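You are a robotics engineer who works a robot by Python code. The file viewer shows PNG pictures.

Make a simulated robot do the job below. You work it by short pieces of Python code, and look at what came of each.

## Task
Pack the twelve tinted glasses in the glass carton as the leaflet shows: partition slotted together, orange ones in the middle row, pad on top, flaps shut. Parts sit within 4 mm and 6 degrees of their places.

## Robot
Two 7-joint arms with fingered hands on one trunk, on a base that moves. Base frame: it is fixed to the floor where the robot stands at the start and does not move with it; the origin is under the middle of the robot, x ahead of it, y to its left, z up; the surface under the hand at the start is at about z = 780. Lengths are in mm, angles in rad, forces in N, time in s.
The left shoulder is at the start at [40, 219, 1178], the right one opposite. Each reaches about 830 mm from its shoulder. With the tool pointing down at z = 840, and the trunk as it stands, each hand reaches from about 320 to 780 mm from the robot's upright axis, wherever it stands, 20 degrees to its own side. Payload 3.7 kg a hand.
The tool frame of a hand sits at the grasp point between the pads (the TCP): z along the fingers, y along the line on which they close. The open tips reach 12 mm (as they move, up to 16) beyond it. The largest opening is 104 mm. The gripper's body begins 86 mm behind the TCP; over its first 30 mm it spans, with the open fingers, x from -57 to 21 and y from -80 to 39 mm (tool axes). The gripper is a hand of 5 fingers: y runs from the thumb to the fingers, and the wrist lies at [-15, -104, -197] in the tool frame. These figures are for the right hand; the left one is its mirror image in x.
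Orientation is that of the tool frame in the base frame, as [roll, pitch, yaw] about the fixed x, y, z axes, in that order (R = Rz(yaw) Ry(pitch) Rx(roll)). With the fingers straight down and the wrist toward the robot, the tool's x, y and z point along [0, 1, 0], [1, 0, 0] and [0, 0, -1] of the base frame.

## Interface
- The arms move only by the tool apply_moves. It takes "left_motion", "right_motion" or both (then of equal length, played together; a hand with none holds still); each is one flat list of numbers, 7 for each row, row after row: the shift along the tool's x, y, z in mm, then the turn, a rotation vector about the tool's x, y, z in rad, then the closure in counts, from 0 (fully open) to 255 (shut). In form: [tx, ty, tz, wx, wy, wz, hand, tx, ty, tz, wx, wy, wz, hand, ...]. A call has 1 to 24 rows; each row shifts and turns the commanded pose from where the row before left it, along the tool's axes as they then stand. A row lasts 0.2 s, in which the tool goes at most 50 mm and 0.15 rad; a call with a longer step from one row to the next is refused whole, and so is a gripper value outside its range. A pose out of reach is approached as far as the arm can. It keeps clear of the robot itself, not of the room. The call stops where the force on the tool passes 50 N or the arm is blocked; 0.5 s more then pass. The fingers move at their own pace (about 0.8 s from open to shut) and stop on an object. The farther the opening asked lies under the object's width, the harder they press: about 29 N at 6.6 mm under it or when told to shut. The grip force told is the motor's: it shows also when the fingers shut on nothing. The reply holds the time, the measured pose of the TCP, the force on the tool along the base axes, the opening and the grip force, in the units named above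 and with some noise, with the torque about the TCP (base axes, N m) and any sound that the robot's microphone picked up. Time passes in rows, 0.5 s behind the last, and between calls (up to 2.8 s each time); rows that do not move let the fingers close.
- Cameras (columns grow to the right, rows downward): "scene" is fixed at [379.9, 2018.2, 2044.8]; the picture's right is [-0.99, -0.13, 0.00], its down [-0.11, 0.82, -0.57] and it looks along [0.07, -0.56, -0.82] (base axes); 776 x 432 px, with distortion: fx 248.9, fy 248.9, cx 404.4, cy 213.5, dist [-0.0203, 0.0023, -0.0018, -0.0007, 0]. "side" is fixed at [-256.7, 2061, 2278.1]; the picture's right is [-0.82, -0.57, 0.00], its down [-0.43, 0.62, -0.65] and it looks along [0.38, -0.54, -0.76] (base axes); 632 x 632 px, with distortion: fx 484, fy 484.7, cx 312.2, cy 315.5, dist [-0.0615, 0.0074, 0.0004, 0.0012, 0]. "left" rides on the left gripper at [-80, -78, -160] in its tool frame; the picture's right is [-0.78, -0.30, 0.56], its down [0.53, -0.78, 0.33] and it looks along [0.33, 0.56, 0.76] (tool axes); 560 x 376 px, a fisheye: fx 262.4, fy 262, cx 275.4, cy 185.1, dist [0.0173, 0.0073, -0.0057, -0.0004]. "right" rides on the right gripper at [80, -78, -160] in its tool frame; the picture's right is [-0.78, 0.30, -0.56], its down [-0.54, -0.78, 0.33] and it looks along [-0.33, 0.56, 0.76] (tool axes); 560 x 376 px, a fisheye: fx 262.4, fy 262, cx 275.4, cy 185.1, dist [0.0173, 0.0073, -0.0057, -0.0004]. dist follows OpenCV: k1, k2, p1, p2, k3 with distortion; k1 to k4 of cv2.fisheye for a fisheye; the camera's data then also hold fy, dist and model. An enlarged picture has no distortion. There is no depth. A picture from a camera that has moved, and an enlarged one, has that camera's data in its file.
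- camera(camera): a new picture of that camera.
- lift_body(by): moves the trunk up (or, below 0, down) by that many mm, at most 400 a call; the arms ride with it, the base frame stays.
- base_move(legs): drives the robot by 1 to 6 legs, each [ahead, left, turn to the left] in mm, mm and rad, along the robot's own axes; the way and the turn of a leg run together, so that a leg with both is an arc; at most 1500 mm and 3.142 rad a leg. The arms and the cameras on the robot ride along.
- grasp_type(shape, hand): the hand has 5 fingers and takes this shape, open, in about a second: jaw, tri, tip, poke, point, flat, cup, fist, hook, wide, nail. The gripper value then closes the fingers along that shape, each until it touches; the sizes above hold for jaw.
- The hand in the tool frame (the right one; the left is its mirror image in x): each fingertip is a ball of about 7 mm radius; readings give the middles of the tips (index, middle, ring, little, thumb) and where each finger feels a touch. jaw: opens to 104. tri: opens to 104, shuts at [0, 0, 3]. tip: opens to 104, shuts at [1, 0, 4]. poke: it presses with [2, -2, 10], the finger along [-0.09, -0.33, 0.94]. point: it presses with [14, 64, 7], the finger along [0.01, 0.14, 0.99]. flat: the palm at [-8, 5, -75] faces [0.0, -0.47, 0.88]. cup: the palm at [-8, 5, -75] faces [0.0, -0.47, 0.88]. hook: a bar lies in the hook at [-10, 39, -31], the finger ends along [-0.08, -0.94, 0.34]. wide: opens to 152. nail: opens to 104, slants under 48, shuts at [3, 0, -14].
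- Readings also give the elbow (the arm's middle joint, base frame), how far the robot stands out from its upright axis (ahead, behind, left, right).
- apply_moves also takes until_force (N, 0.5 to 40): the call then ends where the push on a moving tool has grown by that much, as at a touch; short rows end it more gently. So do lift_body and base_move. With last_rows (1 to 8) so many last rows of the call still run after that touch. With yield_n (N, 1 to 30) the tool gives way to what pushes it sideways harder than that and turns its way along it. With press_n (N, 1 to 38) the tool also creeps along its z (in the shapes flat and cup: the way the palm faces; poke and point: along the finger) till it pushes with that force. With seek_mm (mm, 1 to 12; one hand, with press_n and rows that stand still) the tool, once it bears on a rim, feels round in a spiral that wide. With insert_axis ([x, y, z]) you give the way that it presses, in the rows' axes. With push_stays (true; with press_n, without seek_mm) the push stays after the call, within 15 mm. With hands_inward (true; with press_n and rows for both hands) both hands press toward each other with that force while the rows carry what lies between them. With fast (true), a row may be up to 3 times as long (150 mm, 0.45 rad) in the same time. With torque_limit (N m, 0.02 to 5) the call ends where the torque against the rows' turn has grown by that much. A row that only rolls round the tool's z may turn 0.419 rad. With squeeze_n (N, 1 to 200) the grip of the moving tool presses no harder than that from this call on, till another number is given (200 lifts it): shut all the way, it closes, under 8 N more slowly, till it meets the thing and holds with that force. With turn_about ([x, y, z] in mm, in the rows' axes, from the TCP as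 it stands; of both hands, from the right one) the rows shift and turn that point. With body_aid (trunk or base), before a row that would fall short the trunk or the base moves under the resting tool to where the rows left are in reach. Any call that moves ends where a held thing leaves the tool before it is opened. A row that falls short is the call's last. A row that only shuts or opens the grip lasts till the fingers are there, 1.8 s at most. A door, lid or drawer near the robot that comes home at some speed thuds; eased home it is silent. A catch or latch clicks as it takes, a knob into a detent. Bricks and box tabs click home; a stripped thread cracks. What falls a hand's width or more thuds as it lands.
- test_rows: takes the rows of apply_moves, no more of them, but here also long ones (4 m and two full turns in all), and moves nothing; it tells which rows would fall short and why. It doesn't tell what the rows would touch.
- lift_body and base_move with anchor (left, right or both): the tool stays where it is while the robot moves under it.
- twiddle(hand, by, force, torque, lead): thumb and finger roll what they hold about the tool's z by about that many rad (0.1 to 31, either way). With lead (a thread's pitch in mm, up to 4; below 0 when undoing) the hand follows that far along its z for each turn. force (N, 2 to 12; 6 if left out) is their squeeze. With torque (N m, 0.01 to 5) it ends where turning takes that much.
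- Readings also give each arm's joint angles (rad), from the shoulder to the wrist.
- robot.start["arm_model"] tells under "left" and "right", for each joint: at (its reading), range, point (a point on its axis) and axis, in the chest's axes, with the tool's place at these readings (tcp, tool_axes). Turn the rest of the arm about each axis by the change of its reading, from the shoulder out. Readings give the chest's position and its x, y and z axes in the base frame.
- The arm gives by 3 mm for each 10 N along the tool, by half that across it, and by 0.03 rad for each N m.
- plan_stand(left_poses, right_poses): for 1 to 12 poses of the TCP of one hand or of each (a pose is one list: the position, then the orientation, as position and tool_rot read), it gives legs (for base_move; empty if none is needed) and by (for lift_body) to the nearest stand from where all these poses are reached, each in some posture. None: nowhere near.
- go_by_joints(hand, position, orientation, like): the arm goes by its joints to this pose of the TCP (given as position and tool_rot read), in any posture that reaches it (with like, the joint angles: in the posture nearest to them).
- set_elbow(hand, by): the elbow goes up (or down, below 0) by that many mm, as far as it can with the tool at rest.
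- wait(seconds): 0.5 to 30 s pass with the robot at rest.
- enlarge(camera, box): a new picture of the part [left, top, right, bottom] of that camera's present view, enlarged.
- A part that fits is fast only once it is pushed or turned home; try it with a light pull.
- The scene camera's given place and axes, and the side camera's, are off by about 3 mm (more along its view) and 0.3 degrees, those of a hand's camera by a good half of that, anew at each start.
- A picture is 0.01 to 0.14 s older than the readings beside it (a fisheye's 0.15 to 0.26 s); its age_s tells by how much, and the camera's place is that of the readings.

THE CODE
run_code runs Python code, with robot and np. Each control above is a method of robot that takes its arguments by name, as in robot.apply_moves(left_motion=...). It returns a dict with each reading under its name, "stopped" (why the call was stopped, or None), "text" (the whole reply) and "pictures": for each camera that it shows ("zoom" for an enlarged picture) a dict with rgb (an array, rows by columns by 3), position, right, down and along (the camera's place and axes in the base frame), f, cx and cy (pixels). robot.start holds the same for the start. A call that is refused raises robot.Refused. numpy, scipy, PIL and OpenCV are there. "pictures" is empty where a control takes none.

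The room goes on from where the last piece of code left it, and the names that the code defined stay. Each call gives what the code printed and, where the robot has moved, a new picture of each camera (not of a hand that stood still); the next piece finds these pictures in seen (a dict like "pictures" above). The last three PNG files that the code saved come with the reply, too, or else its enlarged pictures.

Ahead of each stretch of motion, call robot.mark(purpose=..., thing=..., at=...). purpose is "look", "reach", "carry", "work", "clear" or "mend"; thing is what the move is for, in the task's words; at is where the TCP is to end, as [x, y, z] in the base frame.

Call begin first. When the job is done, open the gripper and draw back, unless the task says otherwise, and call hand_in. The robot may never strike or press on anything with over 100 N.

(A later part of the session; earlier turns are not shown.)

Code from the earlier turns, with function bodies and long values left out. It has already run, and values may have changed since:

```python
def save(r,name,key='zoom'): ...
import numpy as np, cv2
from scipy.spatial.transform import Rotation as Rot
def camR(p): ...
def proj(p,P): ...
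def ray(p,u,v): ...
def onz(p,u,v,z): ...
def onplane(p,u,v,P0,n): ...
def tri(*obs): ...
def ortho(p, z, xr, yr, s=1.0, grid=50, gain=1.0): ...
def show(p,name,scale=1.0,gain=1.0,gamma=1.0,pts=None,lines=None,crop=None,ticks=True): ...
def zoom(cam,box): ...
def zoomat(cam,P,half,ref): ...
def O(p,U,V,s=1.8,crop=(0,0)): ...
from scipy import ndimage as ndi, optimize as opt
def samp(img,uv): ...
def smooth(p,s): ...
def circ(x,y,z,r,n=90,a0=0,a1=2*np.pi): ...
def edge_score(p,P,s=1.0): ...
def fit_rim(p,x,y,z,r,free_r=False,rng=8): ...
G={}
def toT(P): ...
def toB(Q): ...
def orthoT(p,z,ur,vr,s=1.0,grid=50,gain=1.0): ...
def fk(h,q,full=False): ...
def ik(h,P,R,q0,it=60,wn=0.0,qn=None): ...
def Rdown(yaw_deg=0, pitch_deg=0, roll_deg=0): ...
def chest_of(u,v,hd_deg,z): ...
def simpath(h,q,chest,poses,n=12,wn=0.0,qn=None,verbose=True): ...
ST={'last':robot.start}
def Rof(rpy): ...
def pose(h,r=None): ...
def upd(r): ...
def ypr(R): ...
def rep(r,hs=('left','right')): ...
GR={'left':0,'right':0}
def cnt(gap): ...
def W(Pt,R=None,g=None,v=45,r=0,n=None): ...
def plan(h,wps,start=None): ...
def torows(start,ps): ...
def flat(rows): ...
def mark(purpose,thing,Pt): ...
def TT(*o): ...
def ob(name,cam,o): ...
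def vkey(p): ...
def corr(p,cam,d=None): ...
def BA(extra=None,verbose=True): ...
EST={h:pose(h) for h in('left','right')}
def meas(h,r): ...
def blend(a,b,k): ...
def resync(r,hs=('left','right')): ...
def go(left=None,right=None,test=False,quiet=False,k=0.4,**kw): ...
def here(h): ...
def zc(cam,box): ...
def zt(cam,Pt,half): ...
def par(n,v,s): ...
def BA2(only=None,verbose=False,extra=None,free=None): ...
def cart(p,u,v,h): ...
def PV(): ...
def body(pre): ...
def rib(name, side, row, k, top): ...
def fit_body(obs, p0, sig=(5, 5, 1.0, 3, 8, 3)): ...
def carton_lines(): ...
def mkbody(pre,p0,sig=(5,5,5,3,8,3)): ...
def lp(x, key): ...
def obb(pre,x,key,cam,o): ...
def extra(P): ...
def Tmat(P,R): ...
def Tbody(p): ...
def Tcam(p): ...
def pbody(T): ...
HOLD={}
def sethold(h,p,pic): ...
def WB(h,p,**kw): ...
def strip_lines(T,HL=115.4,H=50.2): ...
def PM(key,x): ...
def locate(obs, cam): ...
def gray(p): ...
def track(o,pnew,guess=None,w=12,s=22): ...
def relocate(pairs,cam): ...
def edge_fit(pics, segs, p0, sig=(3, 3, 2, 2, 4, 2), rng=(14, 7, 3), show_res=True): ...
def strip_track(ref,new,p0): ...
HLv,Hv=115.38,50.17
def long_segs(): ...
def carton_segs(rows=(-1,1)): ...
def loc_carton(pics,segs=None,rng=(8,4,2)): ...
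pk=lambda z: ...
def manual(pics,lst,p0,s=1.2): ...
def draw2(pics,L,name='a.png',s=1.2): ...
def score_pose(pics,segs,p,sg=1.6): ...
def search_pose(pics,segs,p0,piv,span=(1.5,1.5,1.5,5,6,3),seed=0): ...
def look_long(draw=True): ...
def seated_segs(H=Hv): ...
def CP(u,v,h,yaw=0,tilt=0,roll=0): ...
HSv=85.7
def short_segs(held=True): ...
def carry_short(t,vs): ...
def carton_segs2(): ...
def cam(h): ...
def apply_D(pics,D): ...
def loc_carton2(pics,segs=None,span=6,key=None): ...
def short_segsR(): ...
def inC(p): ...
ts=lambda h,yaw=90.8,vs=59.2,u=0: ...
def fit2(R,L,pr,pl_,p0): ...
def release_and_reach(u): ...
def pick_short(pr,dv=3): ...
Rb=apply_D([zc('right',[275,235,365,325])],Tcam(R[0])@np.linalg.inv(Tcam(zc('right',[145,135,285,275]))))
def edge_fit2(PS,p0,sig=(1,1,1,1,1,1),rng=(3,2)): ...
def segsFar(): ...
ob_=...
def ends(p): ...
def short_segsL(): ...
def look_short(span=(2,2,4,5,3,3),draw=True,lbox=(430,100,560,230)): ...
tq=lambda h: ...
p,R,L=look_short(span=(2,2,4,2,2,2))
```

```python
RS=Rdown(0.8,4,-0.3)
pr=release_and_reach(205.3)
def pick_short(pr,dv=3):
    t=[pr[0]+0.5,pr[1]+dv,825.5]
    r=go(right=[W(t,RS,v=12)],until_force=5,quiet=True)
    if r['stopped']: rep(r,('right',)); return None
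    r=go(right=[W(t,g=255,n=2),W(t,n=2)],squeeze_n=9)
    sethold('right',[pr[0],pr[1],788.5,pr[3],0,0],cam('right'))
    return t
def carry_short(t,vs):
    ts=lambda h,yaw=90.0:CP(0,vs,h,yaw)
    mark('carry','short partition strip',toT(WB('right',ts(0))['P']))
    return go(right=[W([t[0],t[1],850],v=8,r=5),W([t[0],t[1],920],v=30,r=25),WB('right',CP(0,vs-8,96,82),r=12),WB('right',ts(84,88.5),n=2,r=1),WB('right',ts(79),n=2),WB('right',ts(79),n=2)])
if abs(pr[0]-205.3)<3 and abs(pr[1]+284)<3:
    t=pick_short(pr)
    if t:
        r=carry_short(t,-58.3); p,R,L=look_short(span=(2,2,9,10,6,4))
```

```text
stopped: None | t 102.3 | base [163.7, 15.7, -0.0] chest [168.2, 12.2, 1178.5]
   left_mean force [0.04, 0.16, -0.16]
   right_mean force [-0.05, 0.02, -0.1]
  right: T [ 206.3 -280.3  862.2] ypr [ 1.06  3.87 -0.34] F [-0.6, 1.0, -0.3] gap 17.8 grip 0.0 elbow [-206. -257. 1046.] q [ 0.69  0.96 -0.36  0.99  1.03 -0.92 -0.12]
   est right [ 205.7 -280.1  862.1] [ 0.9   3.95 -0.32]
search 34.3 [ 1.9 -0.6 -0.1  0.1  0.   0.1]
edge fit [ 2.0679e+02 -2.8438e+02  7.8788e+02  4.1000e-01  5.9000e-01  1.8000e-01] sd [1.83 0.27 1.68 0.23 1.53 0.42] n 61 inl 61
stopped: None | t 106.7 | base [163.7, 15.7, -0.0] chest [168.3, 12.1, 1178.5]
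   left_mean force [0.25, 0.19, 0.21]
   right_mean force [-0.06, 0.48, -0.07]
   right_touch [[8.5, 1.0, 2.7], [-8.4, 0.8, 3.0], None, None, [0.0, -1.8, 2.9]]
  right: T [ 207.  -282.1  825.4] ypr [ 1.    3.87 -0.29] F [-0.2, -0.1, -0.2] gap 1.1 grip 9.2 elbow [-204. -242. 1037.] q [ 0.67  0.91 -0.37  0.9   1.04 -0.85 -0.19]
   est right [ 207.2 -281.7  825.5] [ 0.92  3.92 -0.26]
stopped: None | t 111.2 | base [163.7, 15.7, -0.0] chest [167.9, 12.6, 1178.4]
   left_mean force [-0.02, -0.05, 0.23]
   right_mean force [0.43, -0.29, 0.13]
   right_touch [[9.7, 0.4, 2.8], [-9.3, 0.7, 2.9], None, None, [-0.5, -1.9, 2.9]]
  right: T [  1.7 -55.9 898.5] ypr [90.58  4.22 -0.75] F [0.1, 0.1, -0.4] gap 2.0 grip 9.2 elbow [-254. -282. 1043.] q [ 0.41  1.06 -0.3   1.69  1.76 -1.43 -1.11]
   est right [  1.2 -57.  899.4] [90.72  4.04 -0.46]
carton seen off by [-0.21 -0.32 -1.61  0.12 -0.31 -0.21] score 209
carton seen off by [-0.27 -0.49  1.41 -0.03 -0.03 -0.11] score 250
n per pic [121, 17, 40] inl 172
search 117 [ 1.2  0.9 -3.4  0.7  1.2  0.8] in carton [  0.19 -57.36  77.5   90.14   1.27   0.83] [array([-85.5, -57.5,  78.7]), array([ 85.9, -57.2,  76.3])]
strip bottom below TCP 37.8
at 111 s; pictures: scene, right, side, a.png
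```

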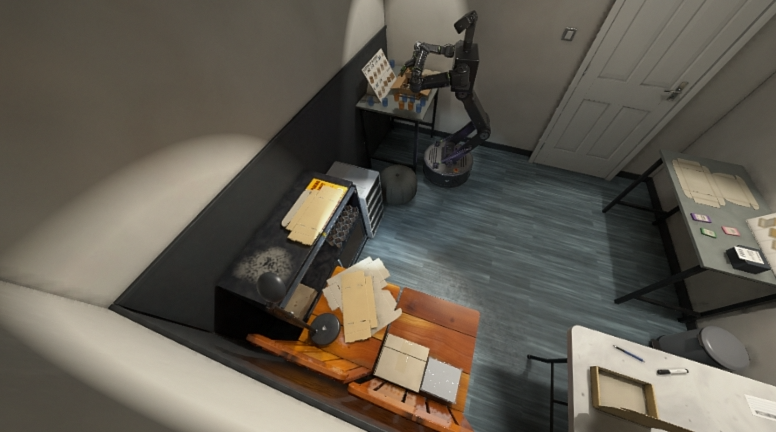

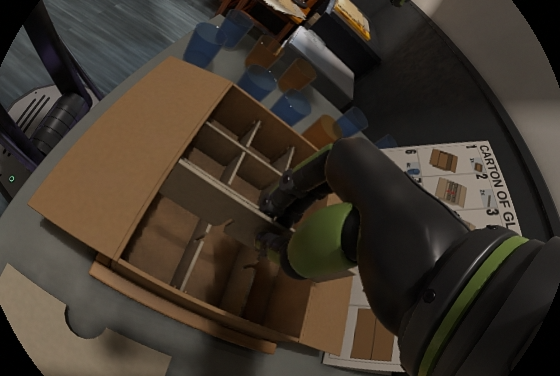

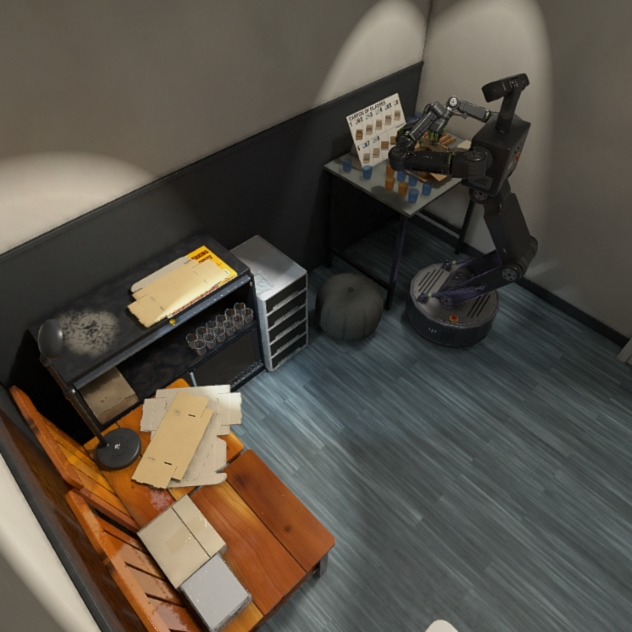

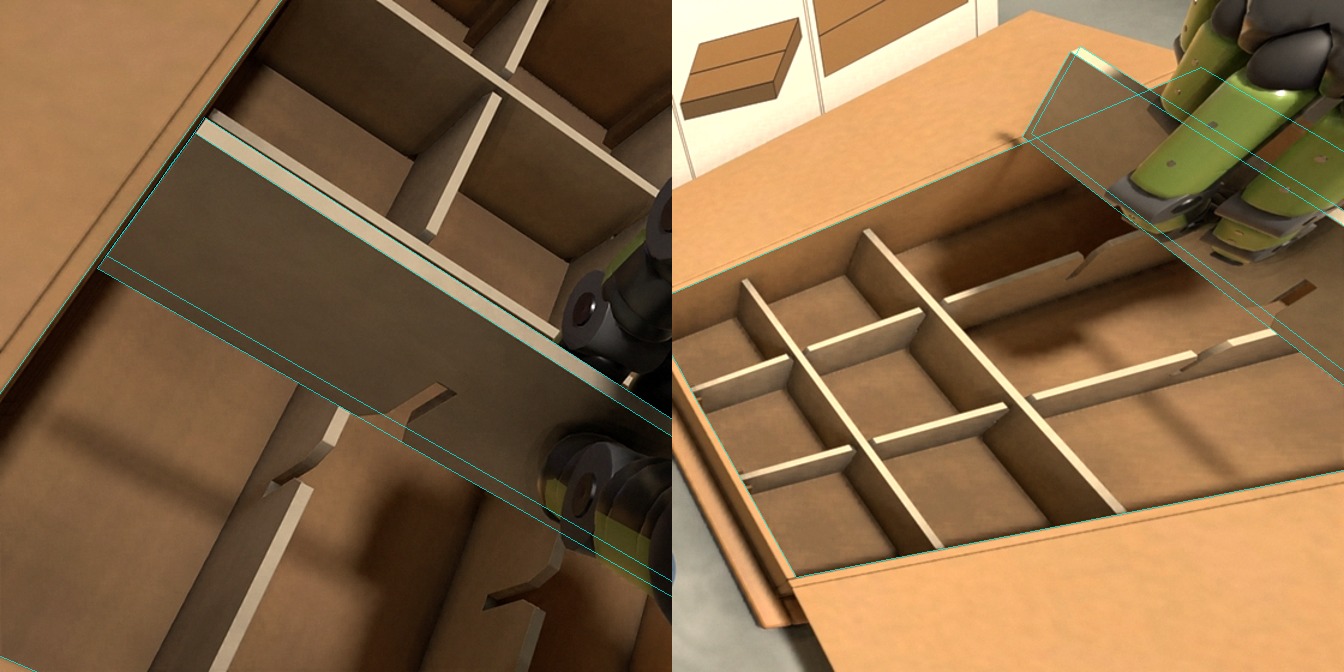

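```python
tq=lambda h:CP(0.1,-58.2,h,90.2,0.3,0.2)
r=go(right=[WB('right',tq(72),n=2),WB('right',tq(56),v=4),WB('right',tq(56),n=2)],until_force=3)
p,R,L=look_short(span=(1.5,1.5,3,3,3,4)); q=inC(p)
if not r['stopped'] and abs(q[2]-56)<3 and abs(q[5])<1.5 and abs(q[3]-90)<2.5:
    r=go(right=[WB('right',tq(30),v=5),WB('right',tq(6),v=4),WB('right',tq(-2.5),v=2),WB('right',tq(-2.5),n=2)],until_force=4)
    p,R,L=look_short(span=(2,2,3,2,2,2))
```

```text
stopped: None | t 113.0 | base [163.7, 15.7, -0.0] chest [167.8, 12.6, 1178.4]
   left_mean force [-0.24, 0.15, 0.01]
   right_mean force [-0.35, -0.28, 0.29]
   right_touch [[9.0, 1.1, 2.6], [-9.4, 1.6, 3.2], None, None, [0.1, -2.1, 2.9]]
  right: T [  0.9 -58.1 877. ] ypr [91.14  5.02 -1.09] F [-1.2, -0.4, -0.4] gap 1.4 grip 9.0 elbow [-260. -282. 1037.] q [ 0.36  1.05 -0.3   1.66  1.76 -1.4  -1.18]
   est right [ 8.000e-01 -5.830e+01  8.775e+02] [90.96  5.01 -1.09]
carton seen off by [-0.92 -0.03  1.06  0.14 -0.24  0.02] score 175
carton seen off by [-0.03  0.36  0.65 -0.04 -0.01 -0.09] score 247
n per pic [129, 39, 51] inl 205
search 128 [-1.1 -0.7  0.8 -1.3 -1.5 -0.4] in carton [  0.69 -59.2   54.99  89.2   -0.4   -0.25] [array([-85. , -58. ,  54.6]), array([ 86.4, -60.4,  55.4])]
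strip bottom below TCP 38.4
stopped: None | t 117.2 | base [163.7, 15.7, -0.0] chest [167.7, 12.6, 1178.4]
   left_mean force [-0.05, 0.05, -0.01]
   right_mean force [-0.79, -0.02, 0.27]
   right_touch [[9.3, 1.1, 2.7], [-9.2, 0.3, 3.4], None, None, [-1.4, -3.2, 3.1]]
  right: T [  1.2 -57.1 820.5] ypr [92.    4.5  -0.52] F [0.4, -1.0, 1.1] gap 2.5 grip 8.9 elbow [-260. -268. 1012.] q [ 0.33  0.98 -0.35  1.57  1.7  -1.36 -1.28]
   est right [ 8.000e-01 -5.700e+01  8.202e+02] [91.95  4.4  -0.58]
carton seen off by [-0.78 -0.31  0.2   0.04  0.12 -0.01] score 166
carton seen off by [-0.6  -0.3   1.64 -0.03 -0.06  0.03] score 256
n per pic [119, 33, 97] inl 227
search 154 [ 0.1 -1.  -0.1  1.1 -0.3  0.4] in carton [  1.28 -57.5   -1.86  91.08  -0.35  -0.12] [array([-84.4, -59.1,  -2. ]), array([ 87. , -55.9,  -1.7])]
strip bottom below TCP 38.0
at 117 s; pictures: scene, right, side, a.png
```

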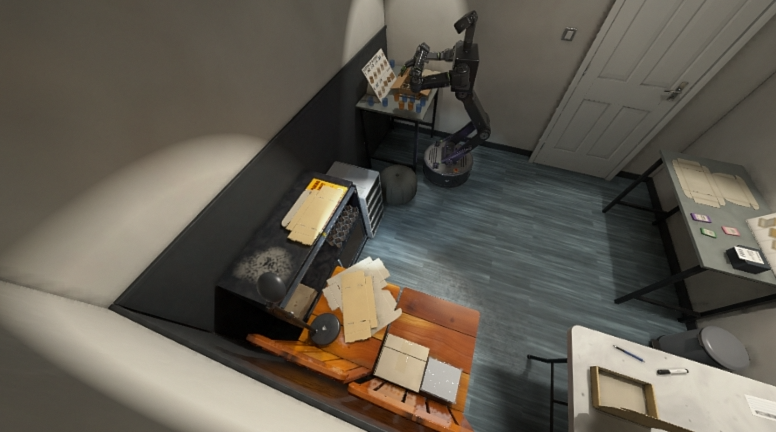

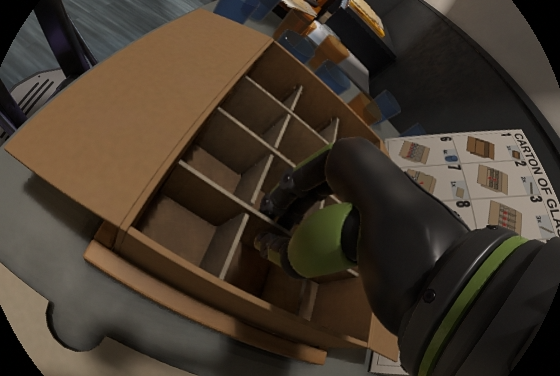

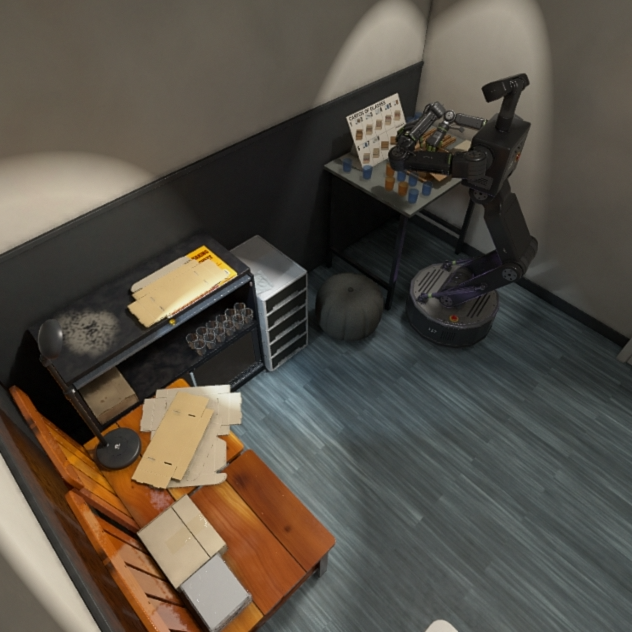

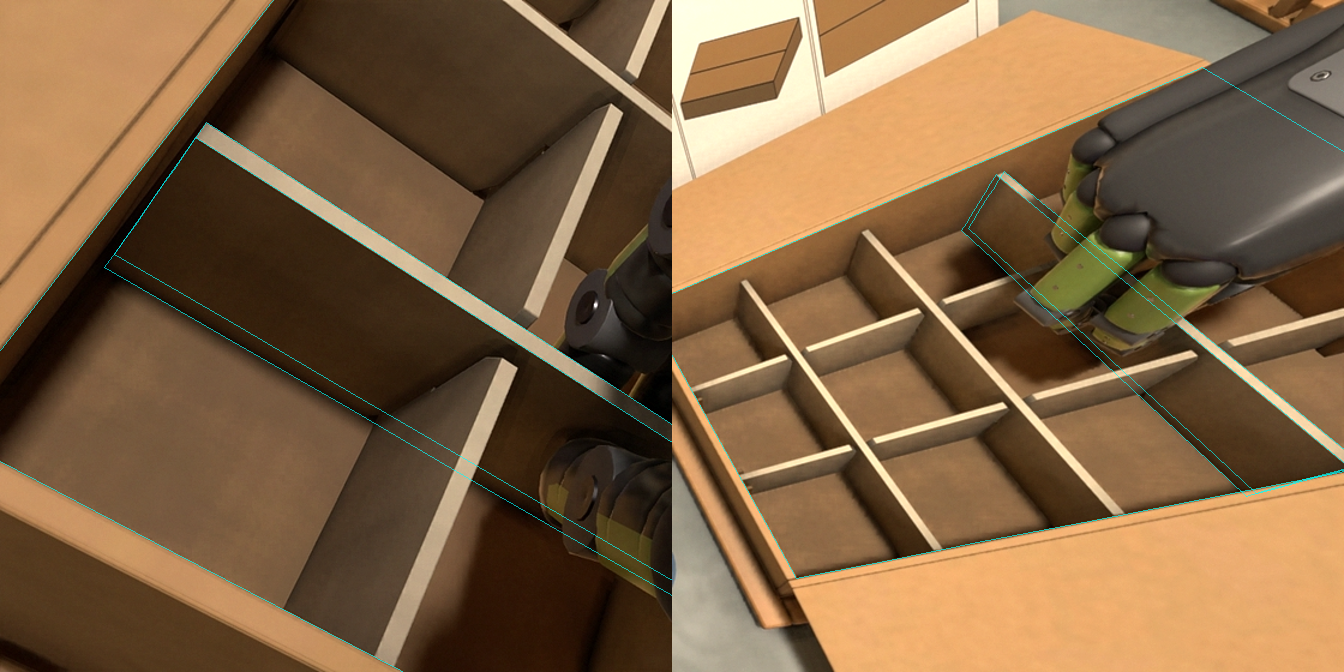

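```python
t=here('right'); mark('clear','short partition strip',[t[0],t[1],930])
r=go(right=[W(t,g=cnt(16),n=2),W(t,n=1),W(t+[0,0,30],v=15,r=1),W([t[0],t[1],900],v=30,r=20),W([20,-90,935],Rdown(55))])
GT={k:toT(v) for k,v in G.items()}
def pinch(c,yaw,far=False,z=843):
    d=np.array([np.cos(np.radians(yaw)),np.sin(np.radians(yaw))]); q=np.array(c[:2])+d*25.3*(1 if far else -1); return [q[0],q[1],z]
cell=lambda row,col:cart(PV(),(1-row)*58.7,(1.5-col)*58.8,0)
ch=chest_of(-385,130,11.45,1178.5)
qR=np.array(r['right_joint angles']); qL=np.array(r['left_joint angles'])
def S_(n,c,yaw,far=False): return [(n+'^',pinch(c,yaw,far,935),Rdown(yaw)),(n,pinch(c,yaw,far),Rdown(yaw))]
simpath('right',qR,ch,S_('b7',GT['b7'],-20)+S_('c02',cell(0,2),10)+S_('b8',GT['b8'],-30)+S_('c03',cell(0,3),0)+S_('o4',GT['o4'],-10)+S_('c13',cell(1,3),0))
print()
simpath('left',qL,ch,S_('b5',GT['b5'],-10)+S_('c01',cell(0,1),-30)+S_('b6',GT['b6'],-10)+S_('c00',cell(0,0),-10)+S_('o3',GT['o3'],-30)+S_('c12',cell(1,2),-35)+S_('o2',GT['o2'],-30)+S_('c11',cell(1,1),-35)+S_('o1',GT['o1'],-30)+S_('c10',cell(1,0),-10));
```

```text
stopped: None | t 120.8 | base [163.7, 15.7, -0.0] chest [166.3, 12.5, 1177.8]
  right: T [ 20.5 -89.3 935.2] ypr [ 5.489e+01 -3.000e-02  1.100e-01] F [0.4, -0.1, 0.1] gap 16.2 grip 0.0 elbow [-283. -320. 1091.] q [ 0.26  1.28 -0.19  1.89  1.59 -1.14 -0.44]
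   est right [ 20.2 -89.7 935.1] [ 5.496e+01 -1.000e-02  5.000e-02]
b7^      err   0.0 0.00 elbow [ -81. -269. 1064.] vmin -362 q [ 0.92  0.86 -0.47  1.12  0.63 -1.27  0.48]
b7       err   0.0 0.00 elbow [ -90. -257. 1033.] vmin -268 q [ 0.79  0.8  -0.49  1.    0.6  -1.06  0.5 ]
c02^     err   0.0 0.00 elbow [-168. -321. 1031.] vmin -333 q [ 0.41  1.03 -0.46  2.45  0.69 -1.6   0.96]
c02      err   0.0 0.00 elbow [-203. -322. 1007.] vmin -324 q [ 0.19  1.   -0.57  2.33  0.42 -1.35  0.97]
b8^      err   0.0 0.00 elbow [ -72. -269. 1084.] vmin -344 q [ 1.02  0.87 -0.48  0.85  0.59 -1.19  0.45]
b8       err   0.0 0.00 elbow [ -72. -253. 1055.] vmin -268 q [ 0.92  0.79 -0.48  0.69  0.58 -0.97  0.46]
c03^     err   0.0 0.00 elbow [-202. -358. 1077.] vmin -363 q [ 0.24  1.23 -0.33  2.46  0.73 -1.5   1.11]
c03      err   0.0 0.00 elbow [-224. -351. 1044.] vmin -358 q [ 0.05  1.15 -0.45  2.34  0.42 -1.3   1.14]
o4^      err   0.0 0.00 elbow [ -91. -270. 1049.] vmin -349 q [ 0.83  0.86 -0.51  1.4   0.67 -1.34  0.55]
o4       err   0.0 0.00 elbow [-106. -262. 1017.] vmin -270 q [ 0.69  0.81 -0.53  1.3   0.61 -1.13  0.58]
c13^     err  68.2 0.17 elbow [-223. -382. 1175.] vmin -382 q [-0.07  1.57 -0.2   2.49  0.68 -1.32  1.44]
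c13      err   7.1 0.02 elbow [-244. -369. 1076.] vmin -382 q [-0.16  1.27 -0.43  2.49  0.29 -1.29  1.32]

b5^      err   0.0 0.00 elbow [-175.  565. 1081.] vmin 488 q [ 1.18  0.6  -1.2   1.77  0.86 -1.27  0.73]
b5       err   0.0 0.00 elbow [-189.  557. 1041.] vmin 557 q [ 1.02  0.58 -1.27  1.68  0.7  -1.1   0.75]
c01^     err   0.0 0.00 elbow [ -99.  387. 1061.] vmin 387 q [ 1.17 -0.02 -1.35  1.71  0.7  -1.43  0.88]
c01      err   0.0 0.00 elbow [-120.  390. 1018.] vmin 388 q [ 1.03  0.   -1.47  1.62  0.55 -1.25  0.89]
b6^      err   0.0 0.00 elbow [-118.  497. 1105.] vmin 409 q [ 1.3   0.33 -1.2   1.06  1.02 -1.07  0.32]
b6       err   0.0 0.00 elbow [-124.  481. 1065.] vmin 481 q [ 1.17  0.29 -1.23  0.94  0.96 -0.89  0.29]
c00^     err   0.0 0.00 elbow [-103.  407. 1058.] vmin 407 q [ 1.16  0.04 -1.36  1.84  0.59 -1.65  1.21]
c00      err   0.0 0.00 elbow [-125.  412. 1016.] vmin 408 q [ 1.03  0.07 -1.5   1.74  0.43 -1.47  1.24]
o3^      err   0.0 0.00 elbow [-154.  543. 1086.] vmin 424 q [ 1.22  0.51 -1.32  1.95  0.92 -1.23  0.69]
o3       err   0.0 0.00 elbow [-172.  538. 1041.] vmin 538 q [ 1.06  0.51 -1.42  1.85  0.73 -1.07  0.68]
c12^     err   0.0 0.00 elbow [ -96.  343. 1063.] vmin 343 q [ 1.18 -0.16 -1.43  1.75  0.67 -1.47  0.97]
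c12      err   0.0 0.00 elbow [-116.  349. 1021.] vmin 344 q [ 1.04 -0.12 -1.58  1.65  0.52 -1.3   0.99]
o2^      err   0.0 0.00 elbow [-262.  637. 1112.] vmin 377 q [ 1.2   0.97 -1.33  2.29  1.   -1.11  0.63]
o2       err   0.0 0.00 elbow [-273.  629. 1071.] vmin 629 q [ 1.    0.94 -1.43  2.18  0.74 -0.95  0.64]
c11^     err   0.0 0.00 elbow [-100.  401. 1062.] vmin 401 q [ 1.18  0.03 -1.41  1.92  0.71 -1.47  0.96]
c11      err   0.0 0.00 elbow [-123.  407. 1018.] vmin 402 q [ 1.04  0.06 -1.56  1.82  0.53 -1.29  0.97]
o1^      err  26.7 0.07 elbow [-289.  647. 1112.] vmin 429 q [ 1.15  1.06 -1.36  2.49  0.87 -1.19  0.82]
o1       err   0.0 0.00 elbow [-304.  639. 1070.] vmin 639 q [ 0.91  1.03 -1.5   2.43  0.52 -1.03  0.83]
c10^     err   0.0 0.00 elbow [-111.  403. 1038.] vmin 403 q [ 1.1   0.04 -1.37  2.03  0.54 -1.81  1.3 ]
c10      err   0.0 0.00 elbow [-137.  416. 1000.] vmin 405 q [ 0.97  0.09 -1.54  1.93  0.36 -1.61  1.33]
at 121 s; pictures: scene, right, side
```

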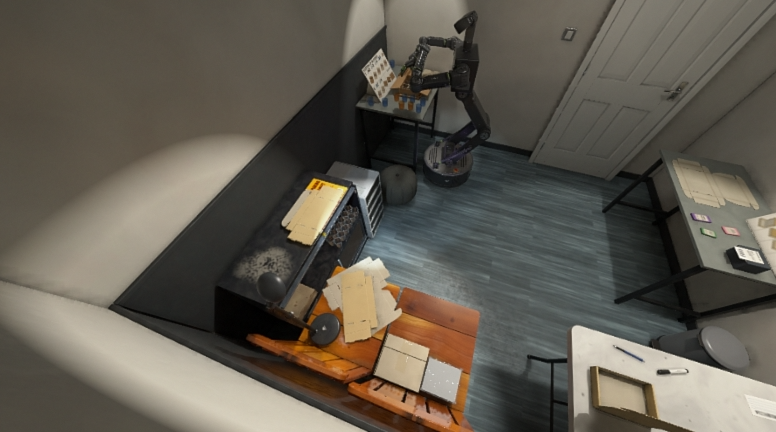

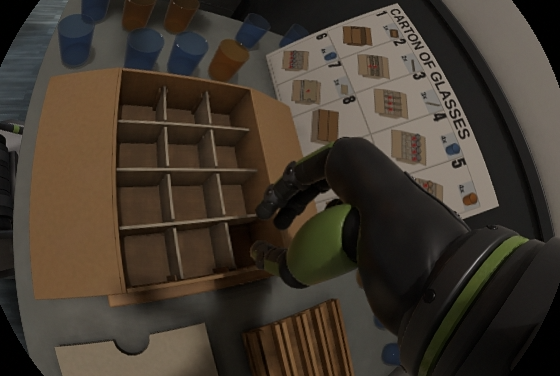

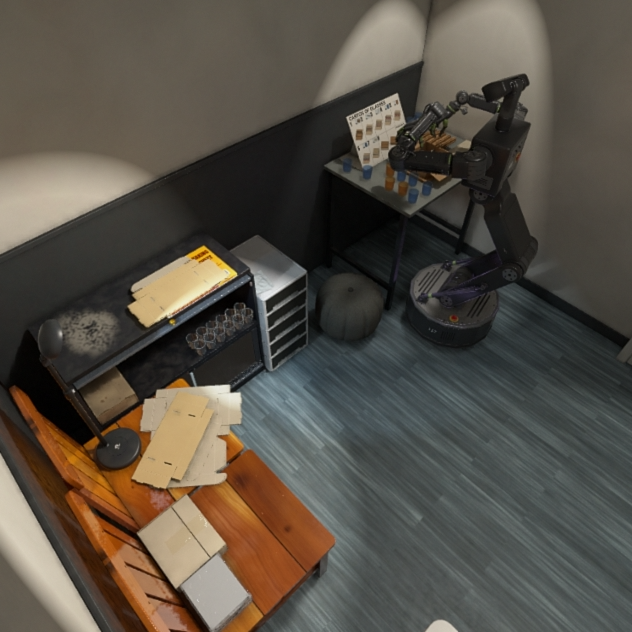

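```python
mark('reach','blue glass',pinch(GT['b5'],-10))
r=resync(robot.base_move(legs=[[77,-37,0.105]])); rep(r); print(toT([*r['robot x, y, heading'][:2],0]).round(0))
r=resync(robot.grasp_type(shape='tip',hand='left')); GR['left']=0; print(r['left_fingertips'],r['left_finger_gap'])
```

```text
stopped: None | t 122.5 | base [245.6, -17.8, 0.109] chest [246.6, -20.9, 1177.9]
  left: T [  22.5  284.8 1052.1] ypr [17.54 -0.15  0.11] F [0.5, -0.4, 0.6] gap 103.7 grip 0.0 elbow [-138.  530. 1130.] q [ 1.4   0.25 -1.14  2.03  0.87 -2.    1.44]
  right: T [129.5 -54.2 935.6] ypr [ 6.085e+01 -3.000e-02  1.100e-01] F [-1.2, 0.2, -1.4] gap 16.2 grip 0.1 elbow [-151. -313. 1095.] q [ 0.26  1.29 -0.19  1.89  1.59 -1.13 -0.44]
[-385.  160.    0.]
[[-0.2, 57.6, 1.8], [8.5, -2.3, -42.8], [26.2, -8.2, -50.6], [35.7, -9.7, -55.5], [-0.3, -59.0, 3.0]] 97.6
at 124 s; pictures: scene, right, left, side
```

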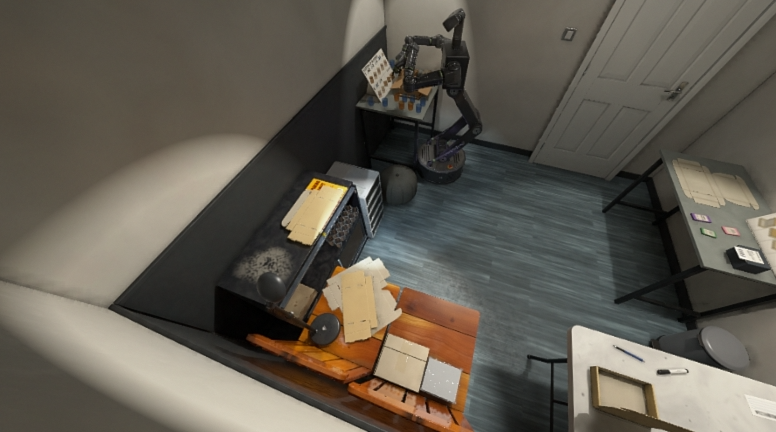

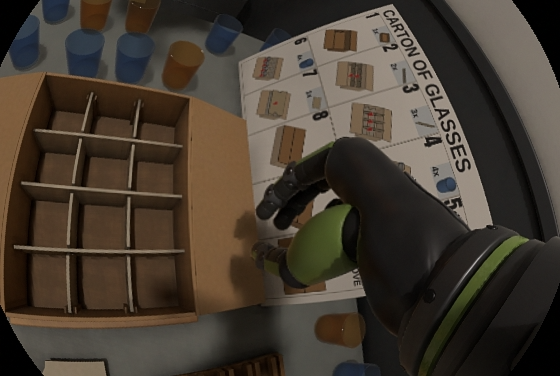

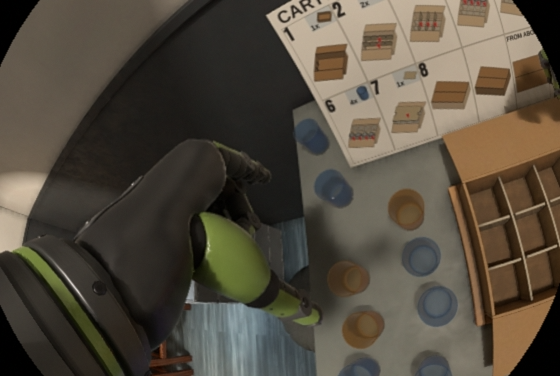

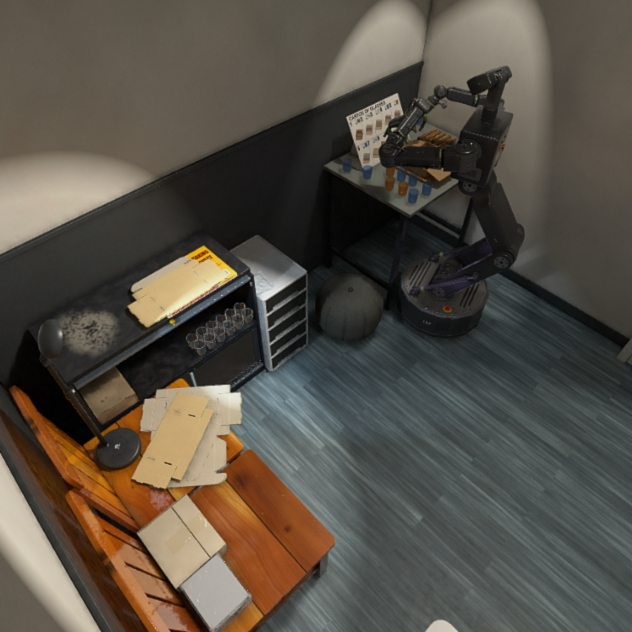

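```python
raw=[zc('right',b) for b in ([20,70,200,230],[20,170,200,330])]
Rr=loc_carton2(raw,span=5)
def top_segs(half,gaps):
    ys=[half]+[y for g in gaps for y in (g+6,g-6)]+[-half]; S=[]
    for a,b in zip(ys[::2],ys[1::2]): S+=[((-1.5,a,Hv),(-1.5,b,Hv),1),((1.5,a,Hv),(1.5,b,Hv),-1)]
    return S
STR={}
for n,p0,S in [('Lfar',CP(29.4,0,0),top_segs(113,[58.7,0,-58.7])),('Lnear',CP(-29.4,0,0),top_segs(113,[58.7,0,-58.7]))]+[(f'S{v}',CP(0,v,0,90),top_segs(80,[29.4,-29.4])) for v in(59,0,-58)]:
    STR[n]=inC(edge_fit(Rr,S,p0,sig=(1.5,1.5,.3,1.5,.2,.2),rng=(5,3,2),show_res=False)); print(n,STR[n].round(1))
r=resync(robot.grasp_type(shape='tip',hand='right')); GR['right']=0
for k in('b5','b6','o3','b4','b3','o2','o1'):
    z=corr(zt('left',GT[k],30),'left'); B_=toB(GT[k]); q,s=fit_rim(z,B_[0],B_[1],845,26.4,False,5); print(k,toT([*q,845]).round(1),GT[k].round(1),s)
```

```text
carton seen off by [ 0.11  0.25  0.46  0.13  0.65 -0.24] score 529
Lfar [29.3  0.   0.1  0.  -0.   0. ]
Lnear [-29.2  -0.   -0.   -0.    0.    0. ]
S59 [ 0.  58.8  0.  91.1 -0.  -0. ]
S0 [-0.   0.1  0.  90.3 -0.  -0. ]
S-58 [  0.  -58.6   0.   91.   -0.   -0. ]
b5 [153.  318.2 845. ] [148.4 316.9 845. ] 3.21
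b6 [275.3 346.7 845. ] [277.5 347.8 839.4] 2.89
o3 [ 83.7 206.4 845. ] [ 79.9 206.1 844.6] 3.91
b4 [ 10.7 199.7 845. ] [  7.9 199.8 844.6] 4.06
b3 [-57.9 188.2 845. ] [-61.8 187.9 845.7] 4.57
o2 [7.000e-01 3.117e+02 8.450e+02] [ -3.6 309.6 848.1] 2.75
o1 [-76.1 295.7 845. ] [-79.  295.3 844.3] 4.08
at 130 s; pictures: scene, right, side, 280_zoom.png, 282_zoom.png, 284_zoom.png
```

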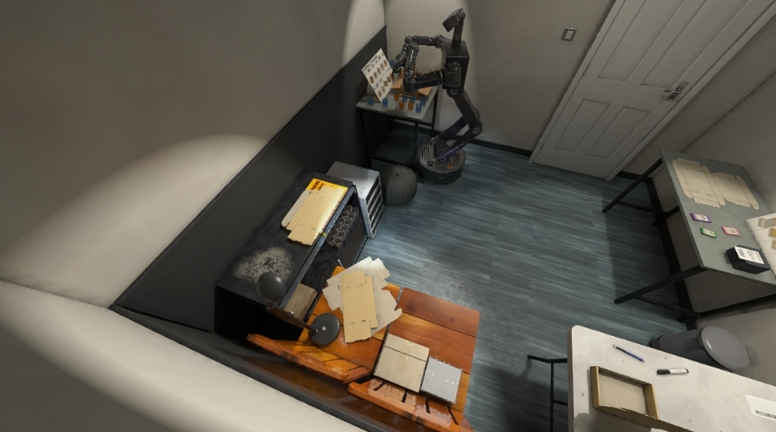

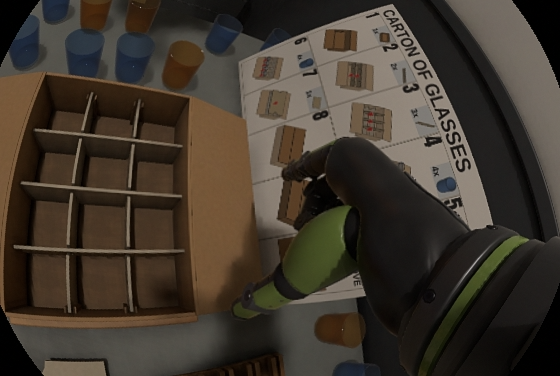

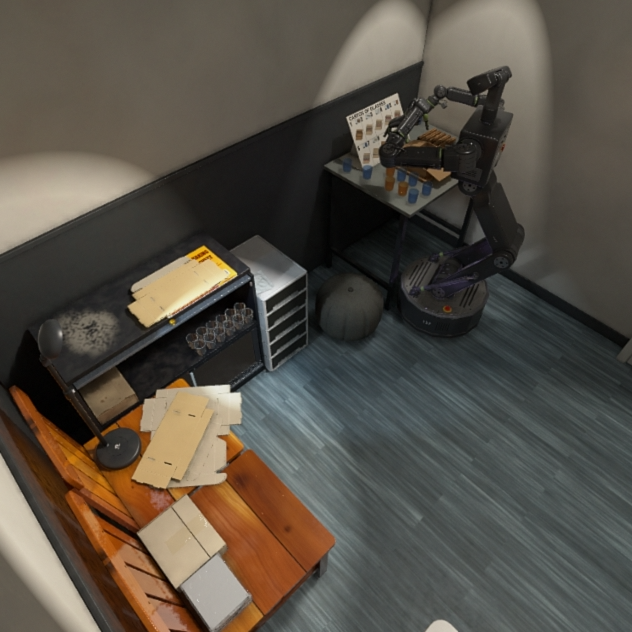

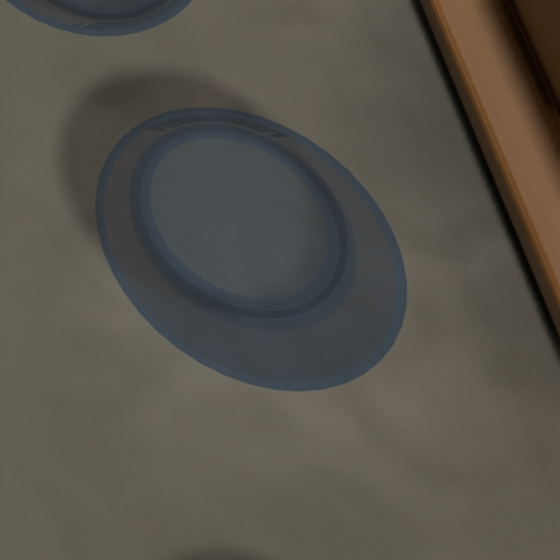

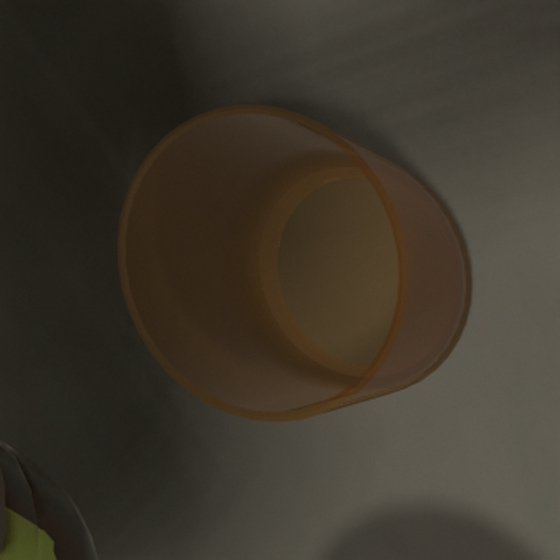

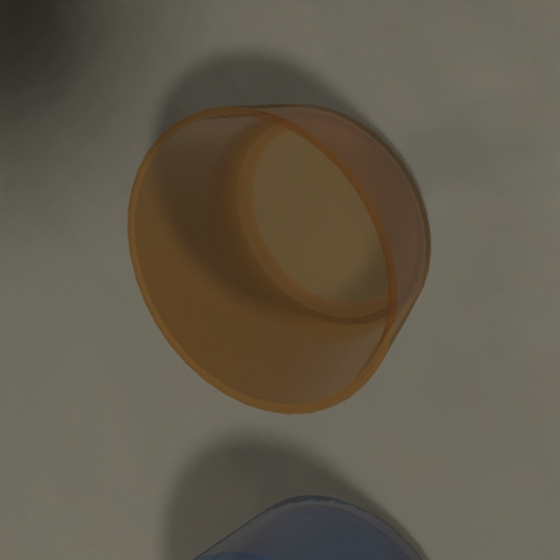

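```python
for k in GT: GT[k]=np.array([GT[k][0]+2.5,GT[k][1]+0.3,845.])
GT['b6'][:2]=[273,346.5]
def pinch(c,yaw,far=False,z=839):
    d=np.array([np.cos(np.radians(yaw)),np.sin(np.radians(yaw))]); q=np.array(c[:2])+d*25.0*(1 if far else -1); return np.array([q[0],q[1],z])
gO=cnt(17)
mark('reach','blue glass',pinch(GT['b5'],-15))
r=go(left=[W(pinch(GT['b5'],-15,z=915),Rdown(-15),gO,v=30,r=25),W(pinch(GT['b5'],-15,z=868),v=18),W(pinch(GT['b5'],-15,z=868),n=2)],
     right=[W([190,-225,935],Rdown(10),gO,r=50),W(pinch(GT['b7'],-25,z=905),Rdown(-25),r=20),W(pinch(GT['b7'],-25,z=868),v=18),W(pinch(GT['b7'],-25,z=868),n=2)])
print(r['left_fingertips'],r['right_fingertips'])
zl=corr(zt('left',GT['b5']-[0,0,15],55),'left'); zr=corr(zt('right',GT['b7']-[0,0,15],55),'right')
def glass_lines(c,z=845): 
    b=toB(np.array([c[0],c[1],z])); return [circ(b[0],b[1],z,26.4,40),circ(b[0],b[1],z-65,21,40)]
draw2([zl,zr],glass_lines(GT['b5'])+glass_lines(GT['b7']))
```

```text
stopped: None | t 134.5 | base [245.4, -17.7, 0.109] chest [247.4, -19.5, 1179.8]
   left_mean force [0.03, 0.13, 0.14]
   right_mean force [-0.13, 0.02, -0.03]
  left: T [126.4 324.5 868.6] ypr [-15.41   0.03  -0.11] F [0.2, -0.5, 0.2] gap 17.2 grip 0.1 elbow [-186.  568. 1066.] q [ 1.17  0.43 -1.38  1.6   0.83 -1.06  0.65]
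  right: T [ 311.  -266.6  868. ] ypr [-24.81   0.09  -0.29] F [-0.1, 0.2, 0.2] gap 15.9 grip 0.1 elbow [ -86. -249. 1049.] q [ 0.66  0.98 -0.36  1.11  0.64 -1.13  0.6 ]
   est left [126.6 324.  868.2] [-1.516e+01  1.000e-02 -5.000e-02]
   est right [ 310.6 -266.5  868. ] [-24.92   0.04  -0.11]
[[-1.2, 16.0, 3.4], [8.9, -4.4, -46.3], [25.5, -7.1, -55.1], [37.4, -8.5, -61.1], [0.5, -16.2, 2.3]] [[-0.2, 15.5, 4.0], [-9.0, -4.5, -47.0], [-24.4, -7.1, -56.6], [-36.2, -7.7, -62.3], [-0.3, -16.0, 3.5]]
at 135 s; pictures: scene, right, left, side, a.png
```

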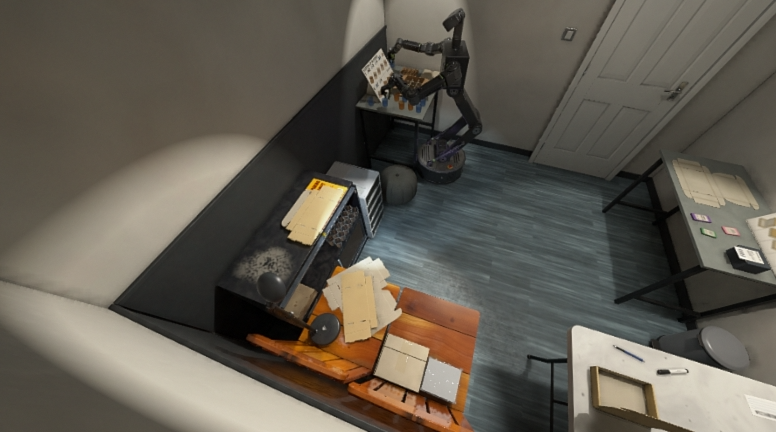

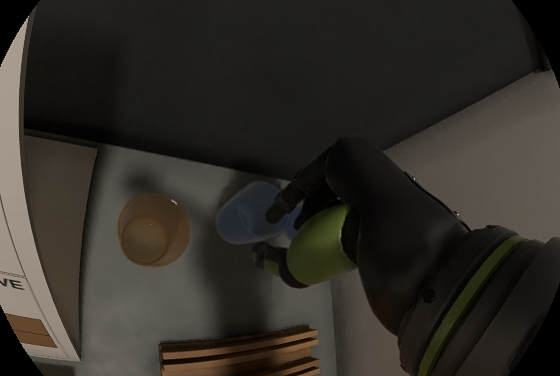

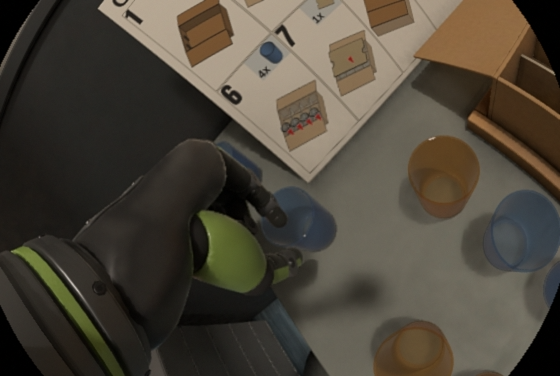

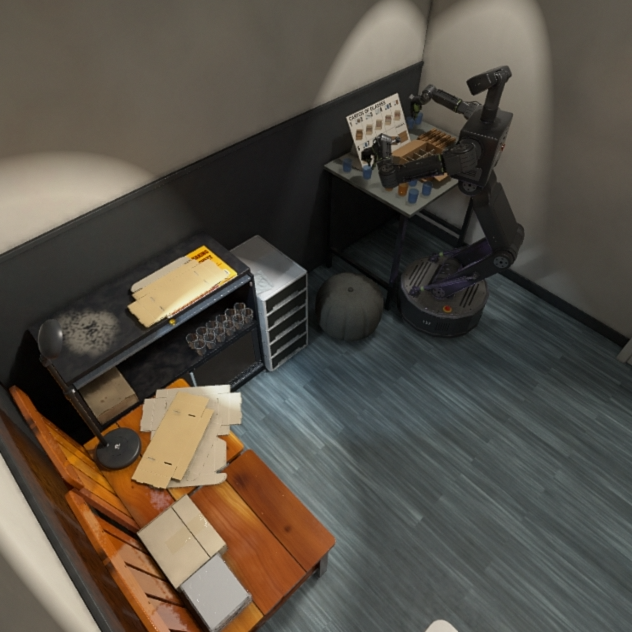

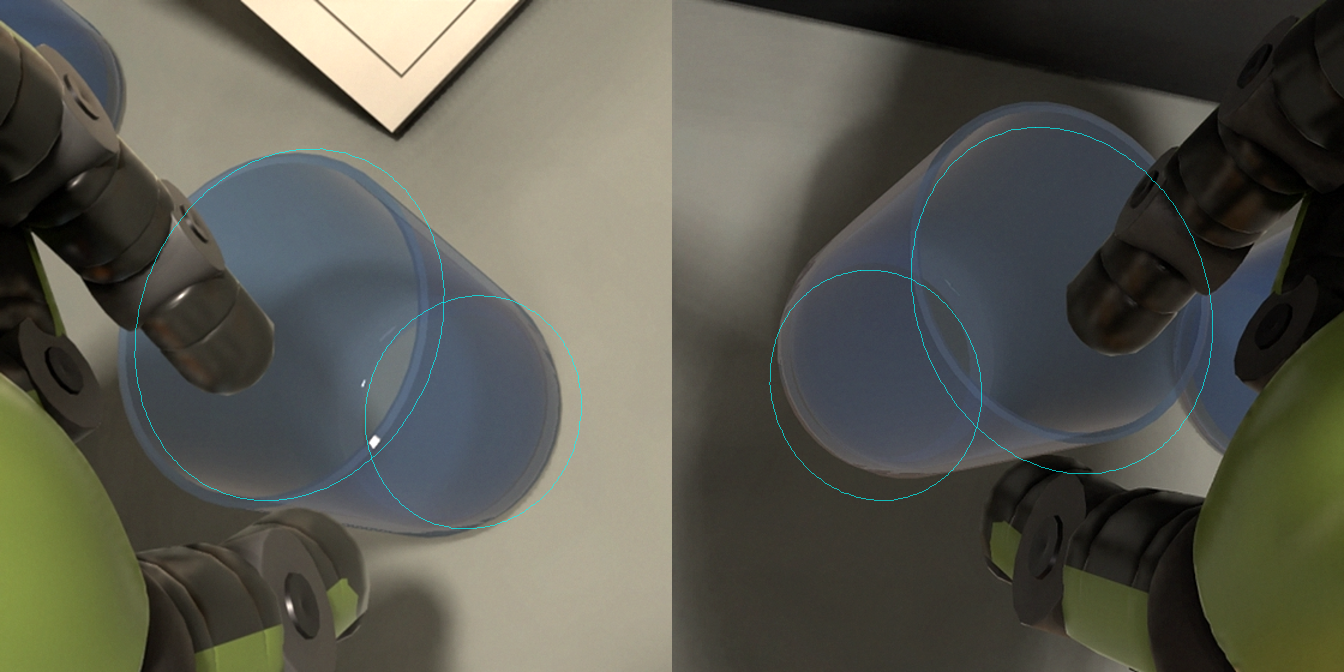

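```python
RG,RB,HG=26.4,21.0,65.0
def arc_segs(r,z,a0=0,a1=2*np.pi,n=36,pol=0):
    a=np.linspace(a0,a1,n+1); P=np.stack([r*np.cos(a),r*np.sin(a),np.full(n+1,z)],1); return [(P[i],P[i+1],pol) for i in range(n)]
def glass_segs(pic,p,bottom=True):
    c=(np.linalg.inv(Tbody(p))@np.array([*pic['position'],1]))[:3]; az=np.arctan2(c[1],c[0]); rho=np.hypot(c[0],c[1])
    S=arc_segs(RG,HG-0.3)
    k=(RG-RB)/HG; rc=RB+k*c[2]
    if rho>rc*1.15 and bottom:
        d=np.arccos(rc/rho); S+=arc_segs(RB,1.0,az-d,az+d,14)
        for a in(az-d,az+d): S.append(((RB*np.cos(a),RB*np.sin(a),1),(RG*np.cos(a),RG*np.sin(a),HG),0))
    return S
def glines(p): 
    T=Tbody(p); return [circ(0,0,z,r,40)@T[:3,:3].T+T[:3,3] for z,r in((HG,RG),(1,RB))]
def fit_glass_table(pic,c,span=7):
    p0=np.array([c[0],c[1],780,0,0,0.]); S=glass_segs(pic,p0)
    s=opt.differential_evolution(lambda x:-score_pose([pic],S,p0+np.array([*x,0,0,0,0]),2.0),[(-span,span)]*2,popsize=12,maxiter=25,seed=0,polish=False)
    p=edge_fit2([(pic,S)],p0+np.array([*s.x,0,0,0,0]),sig=(1,1,1.0,.01,.1,.1),rng=(4,3)); return p
def tips_world(h,pic):
    # fingertips through the tool frame that belongs to this picture (nominal mount + fitted mount error)
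    r=ST['last']; P,R=EST[h]; return [P+R@np.array(r[h+'_fingertips'][i]) for i in(0,4)]
pl_=fit_glass_table(zl,GT['b5']); pr_=fit_glass_table(zr,GT['b7']); print(pl_.round(1),pr_.round(1))
def ball(pic,c,r=7):
    d=c-pic['position']; d/=np.linalg.norm(d); a=np.cross(d,[0,0,1.]); a/=np.linalg.norm(a); b=np.cross(d,a); t=np.linspace(0,2*np.pi,20)[:,None]; return c+r*(np.cos(t)*a+np.sin(t)*b)
draw2([zl,zr],glines(pl_)+glines(pr_)+[ball(zl,c) for c in tips_world('left',zl)]+[ball(zr,c) for c in tips_world('right',zr)])
```

```text
n per pic [155] inl 58
n per pic [146] inl 91
[ 1.537e+02  3.194e+02  7.785e+02  0.000e+00 -1.000e-01  1.000e-01] [ 3.378e+02 -2.779e+02  7.796e+02  0.000e+00 -2.000e-01 -5.000e-01]
at 135 s; pictures: a.png
```

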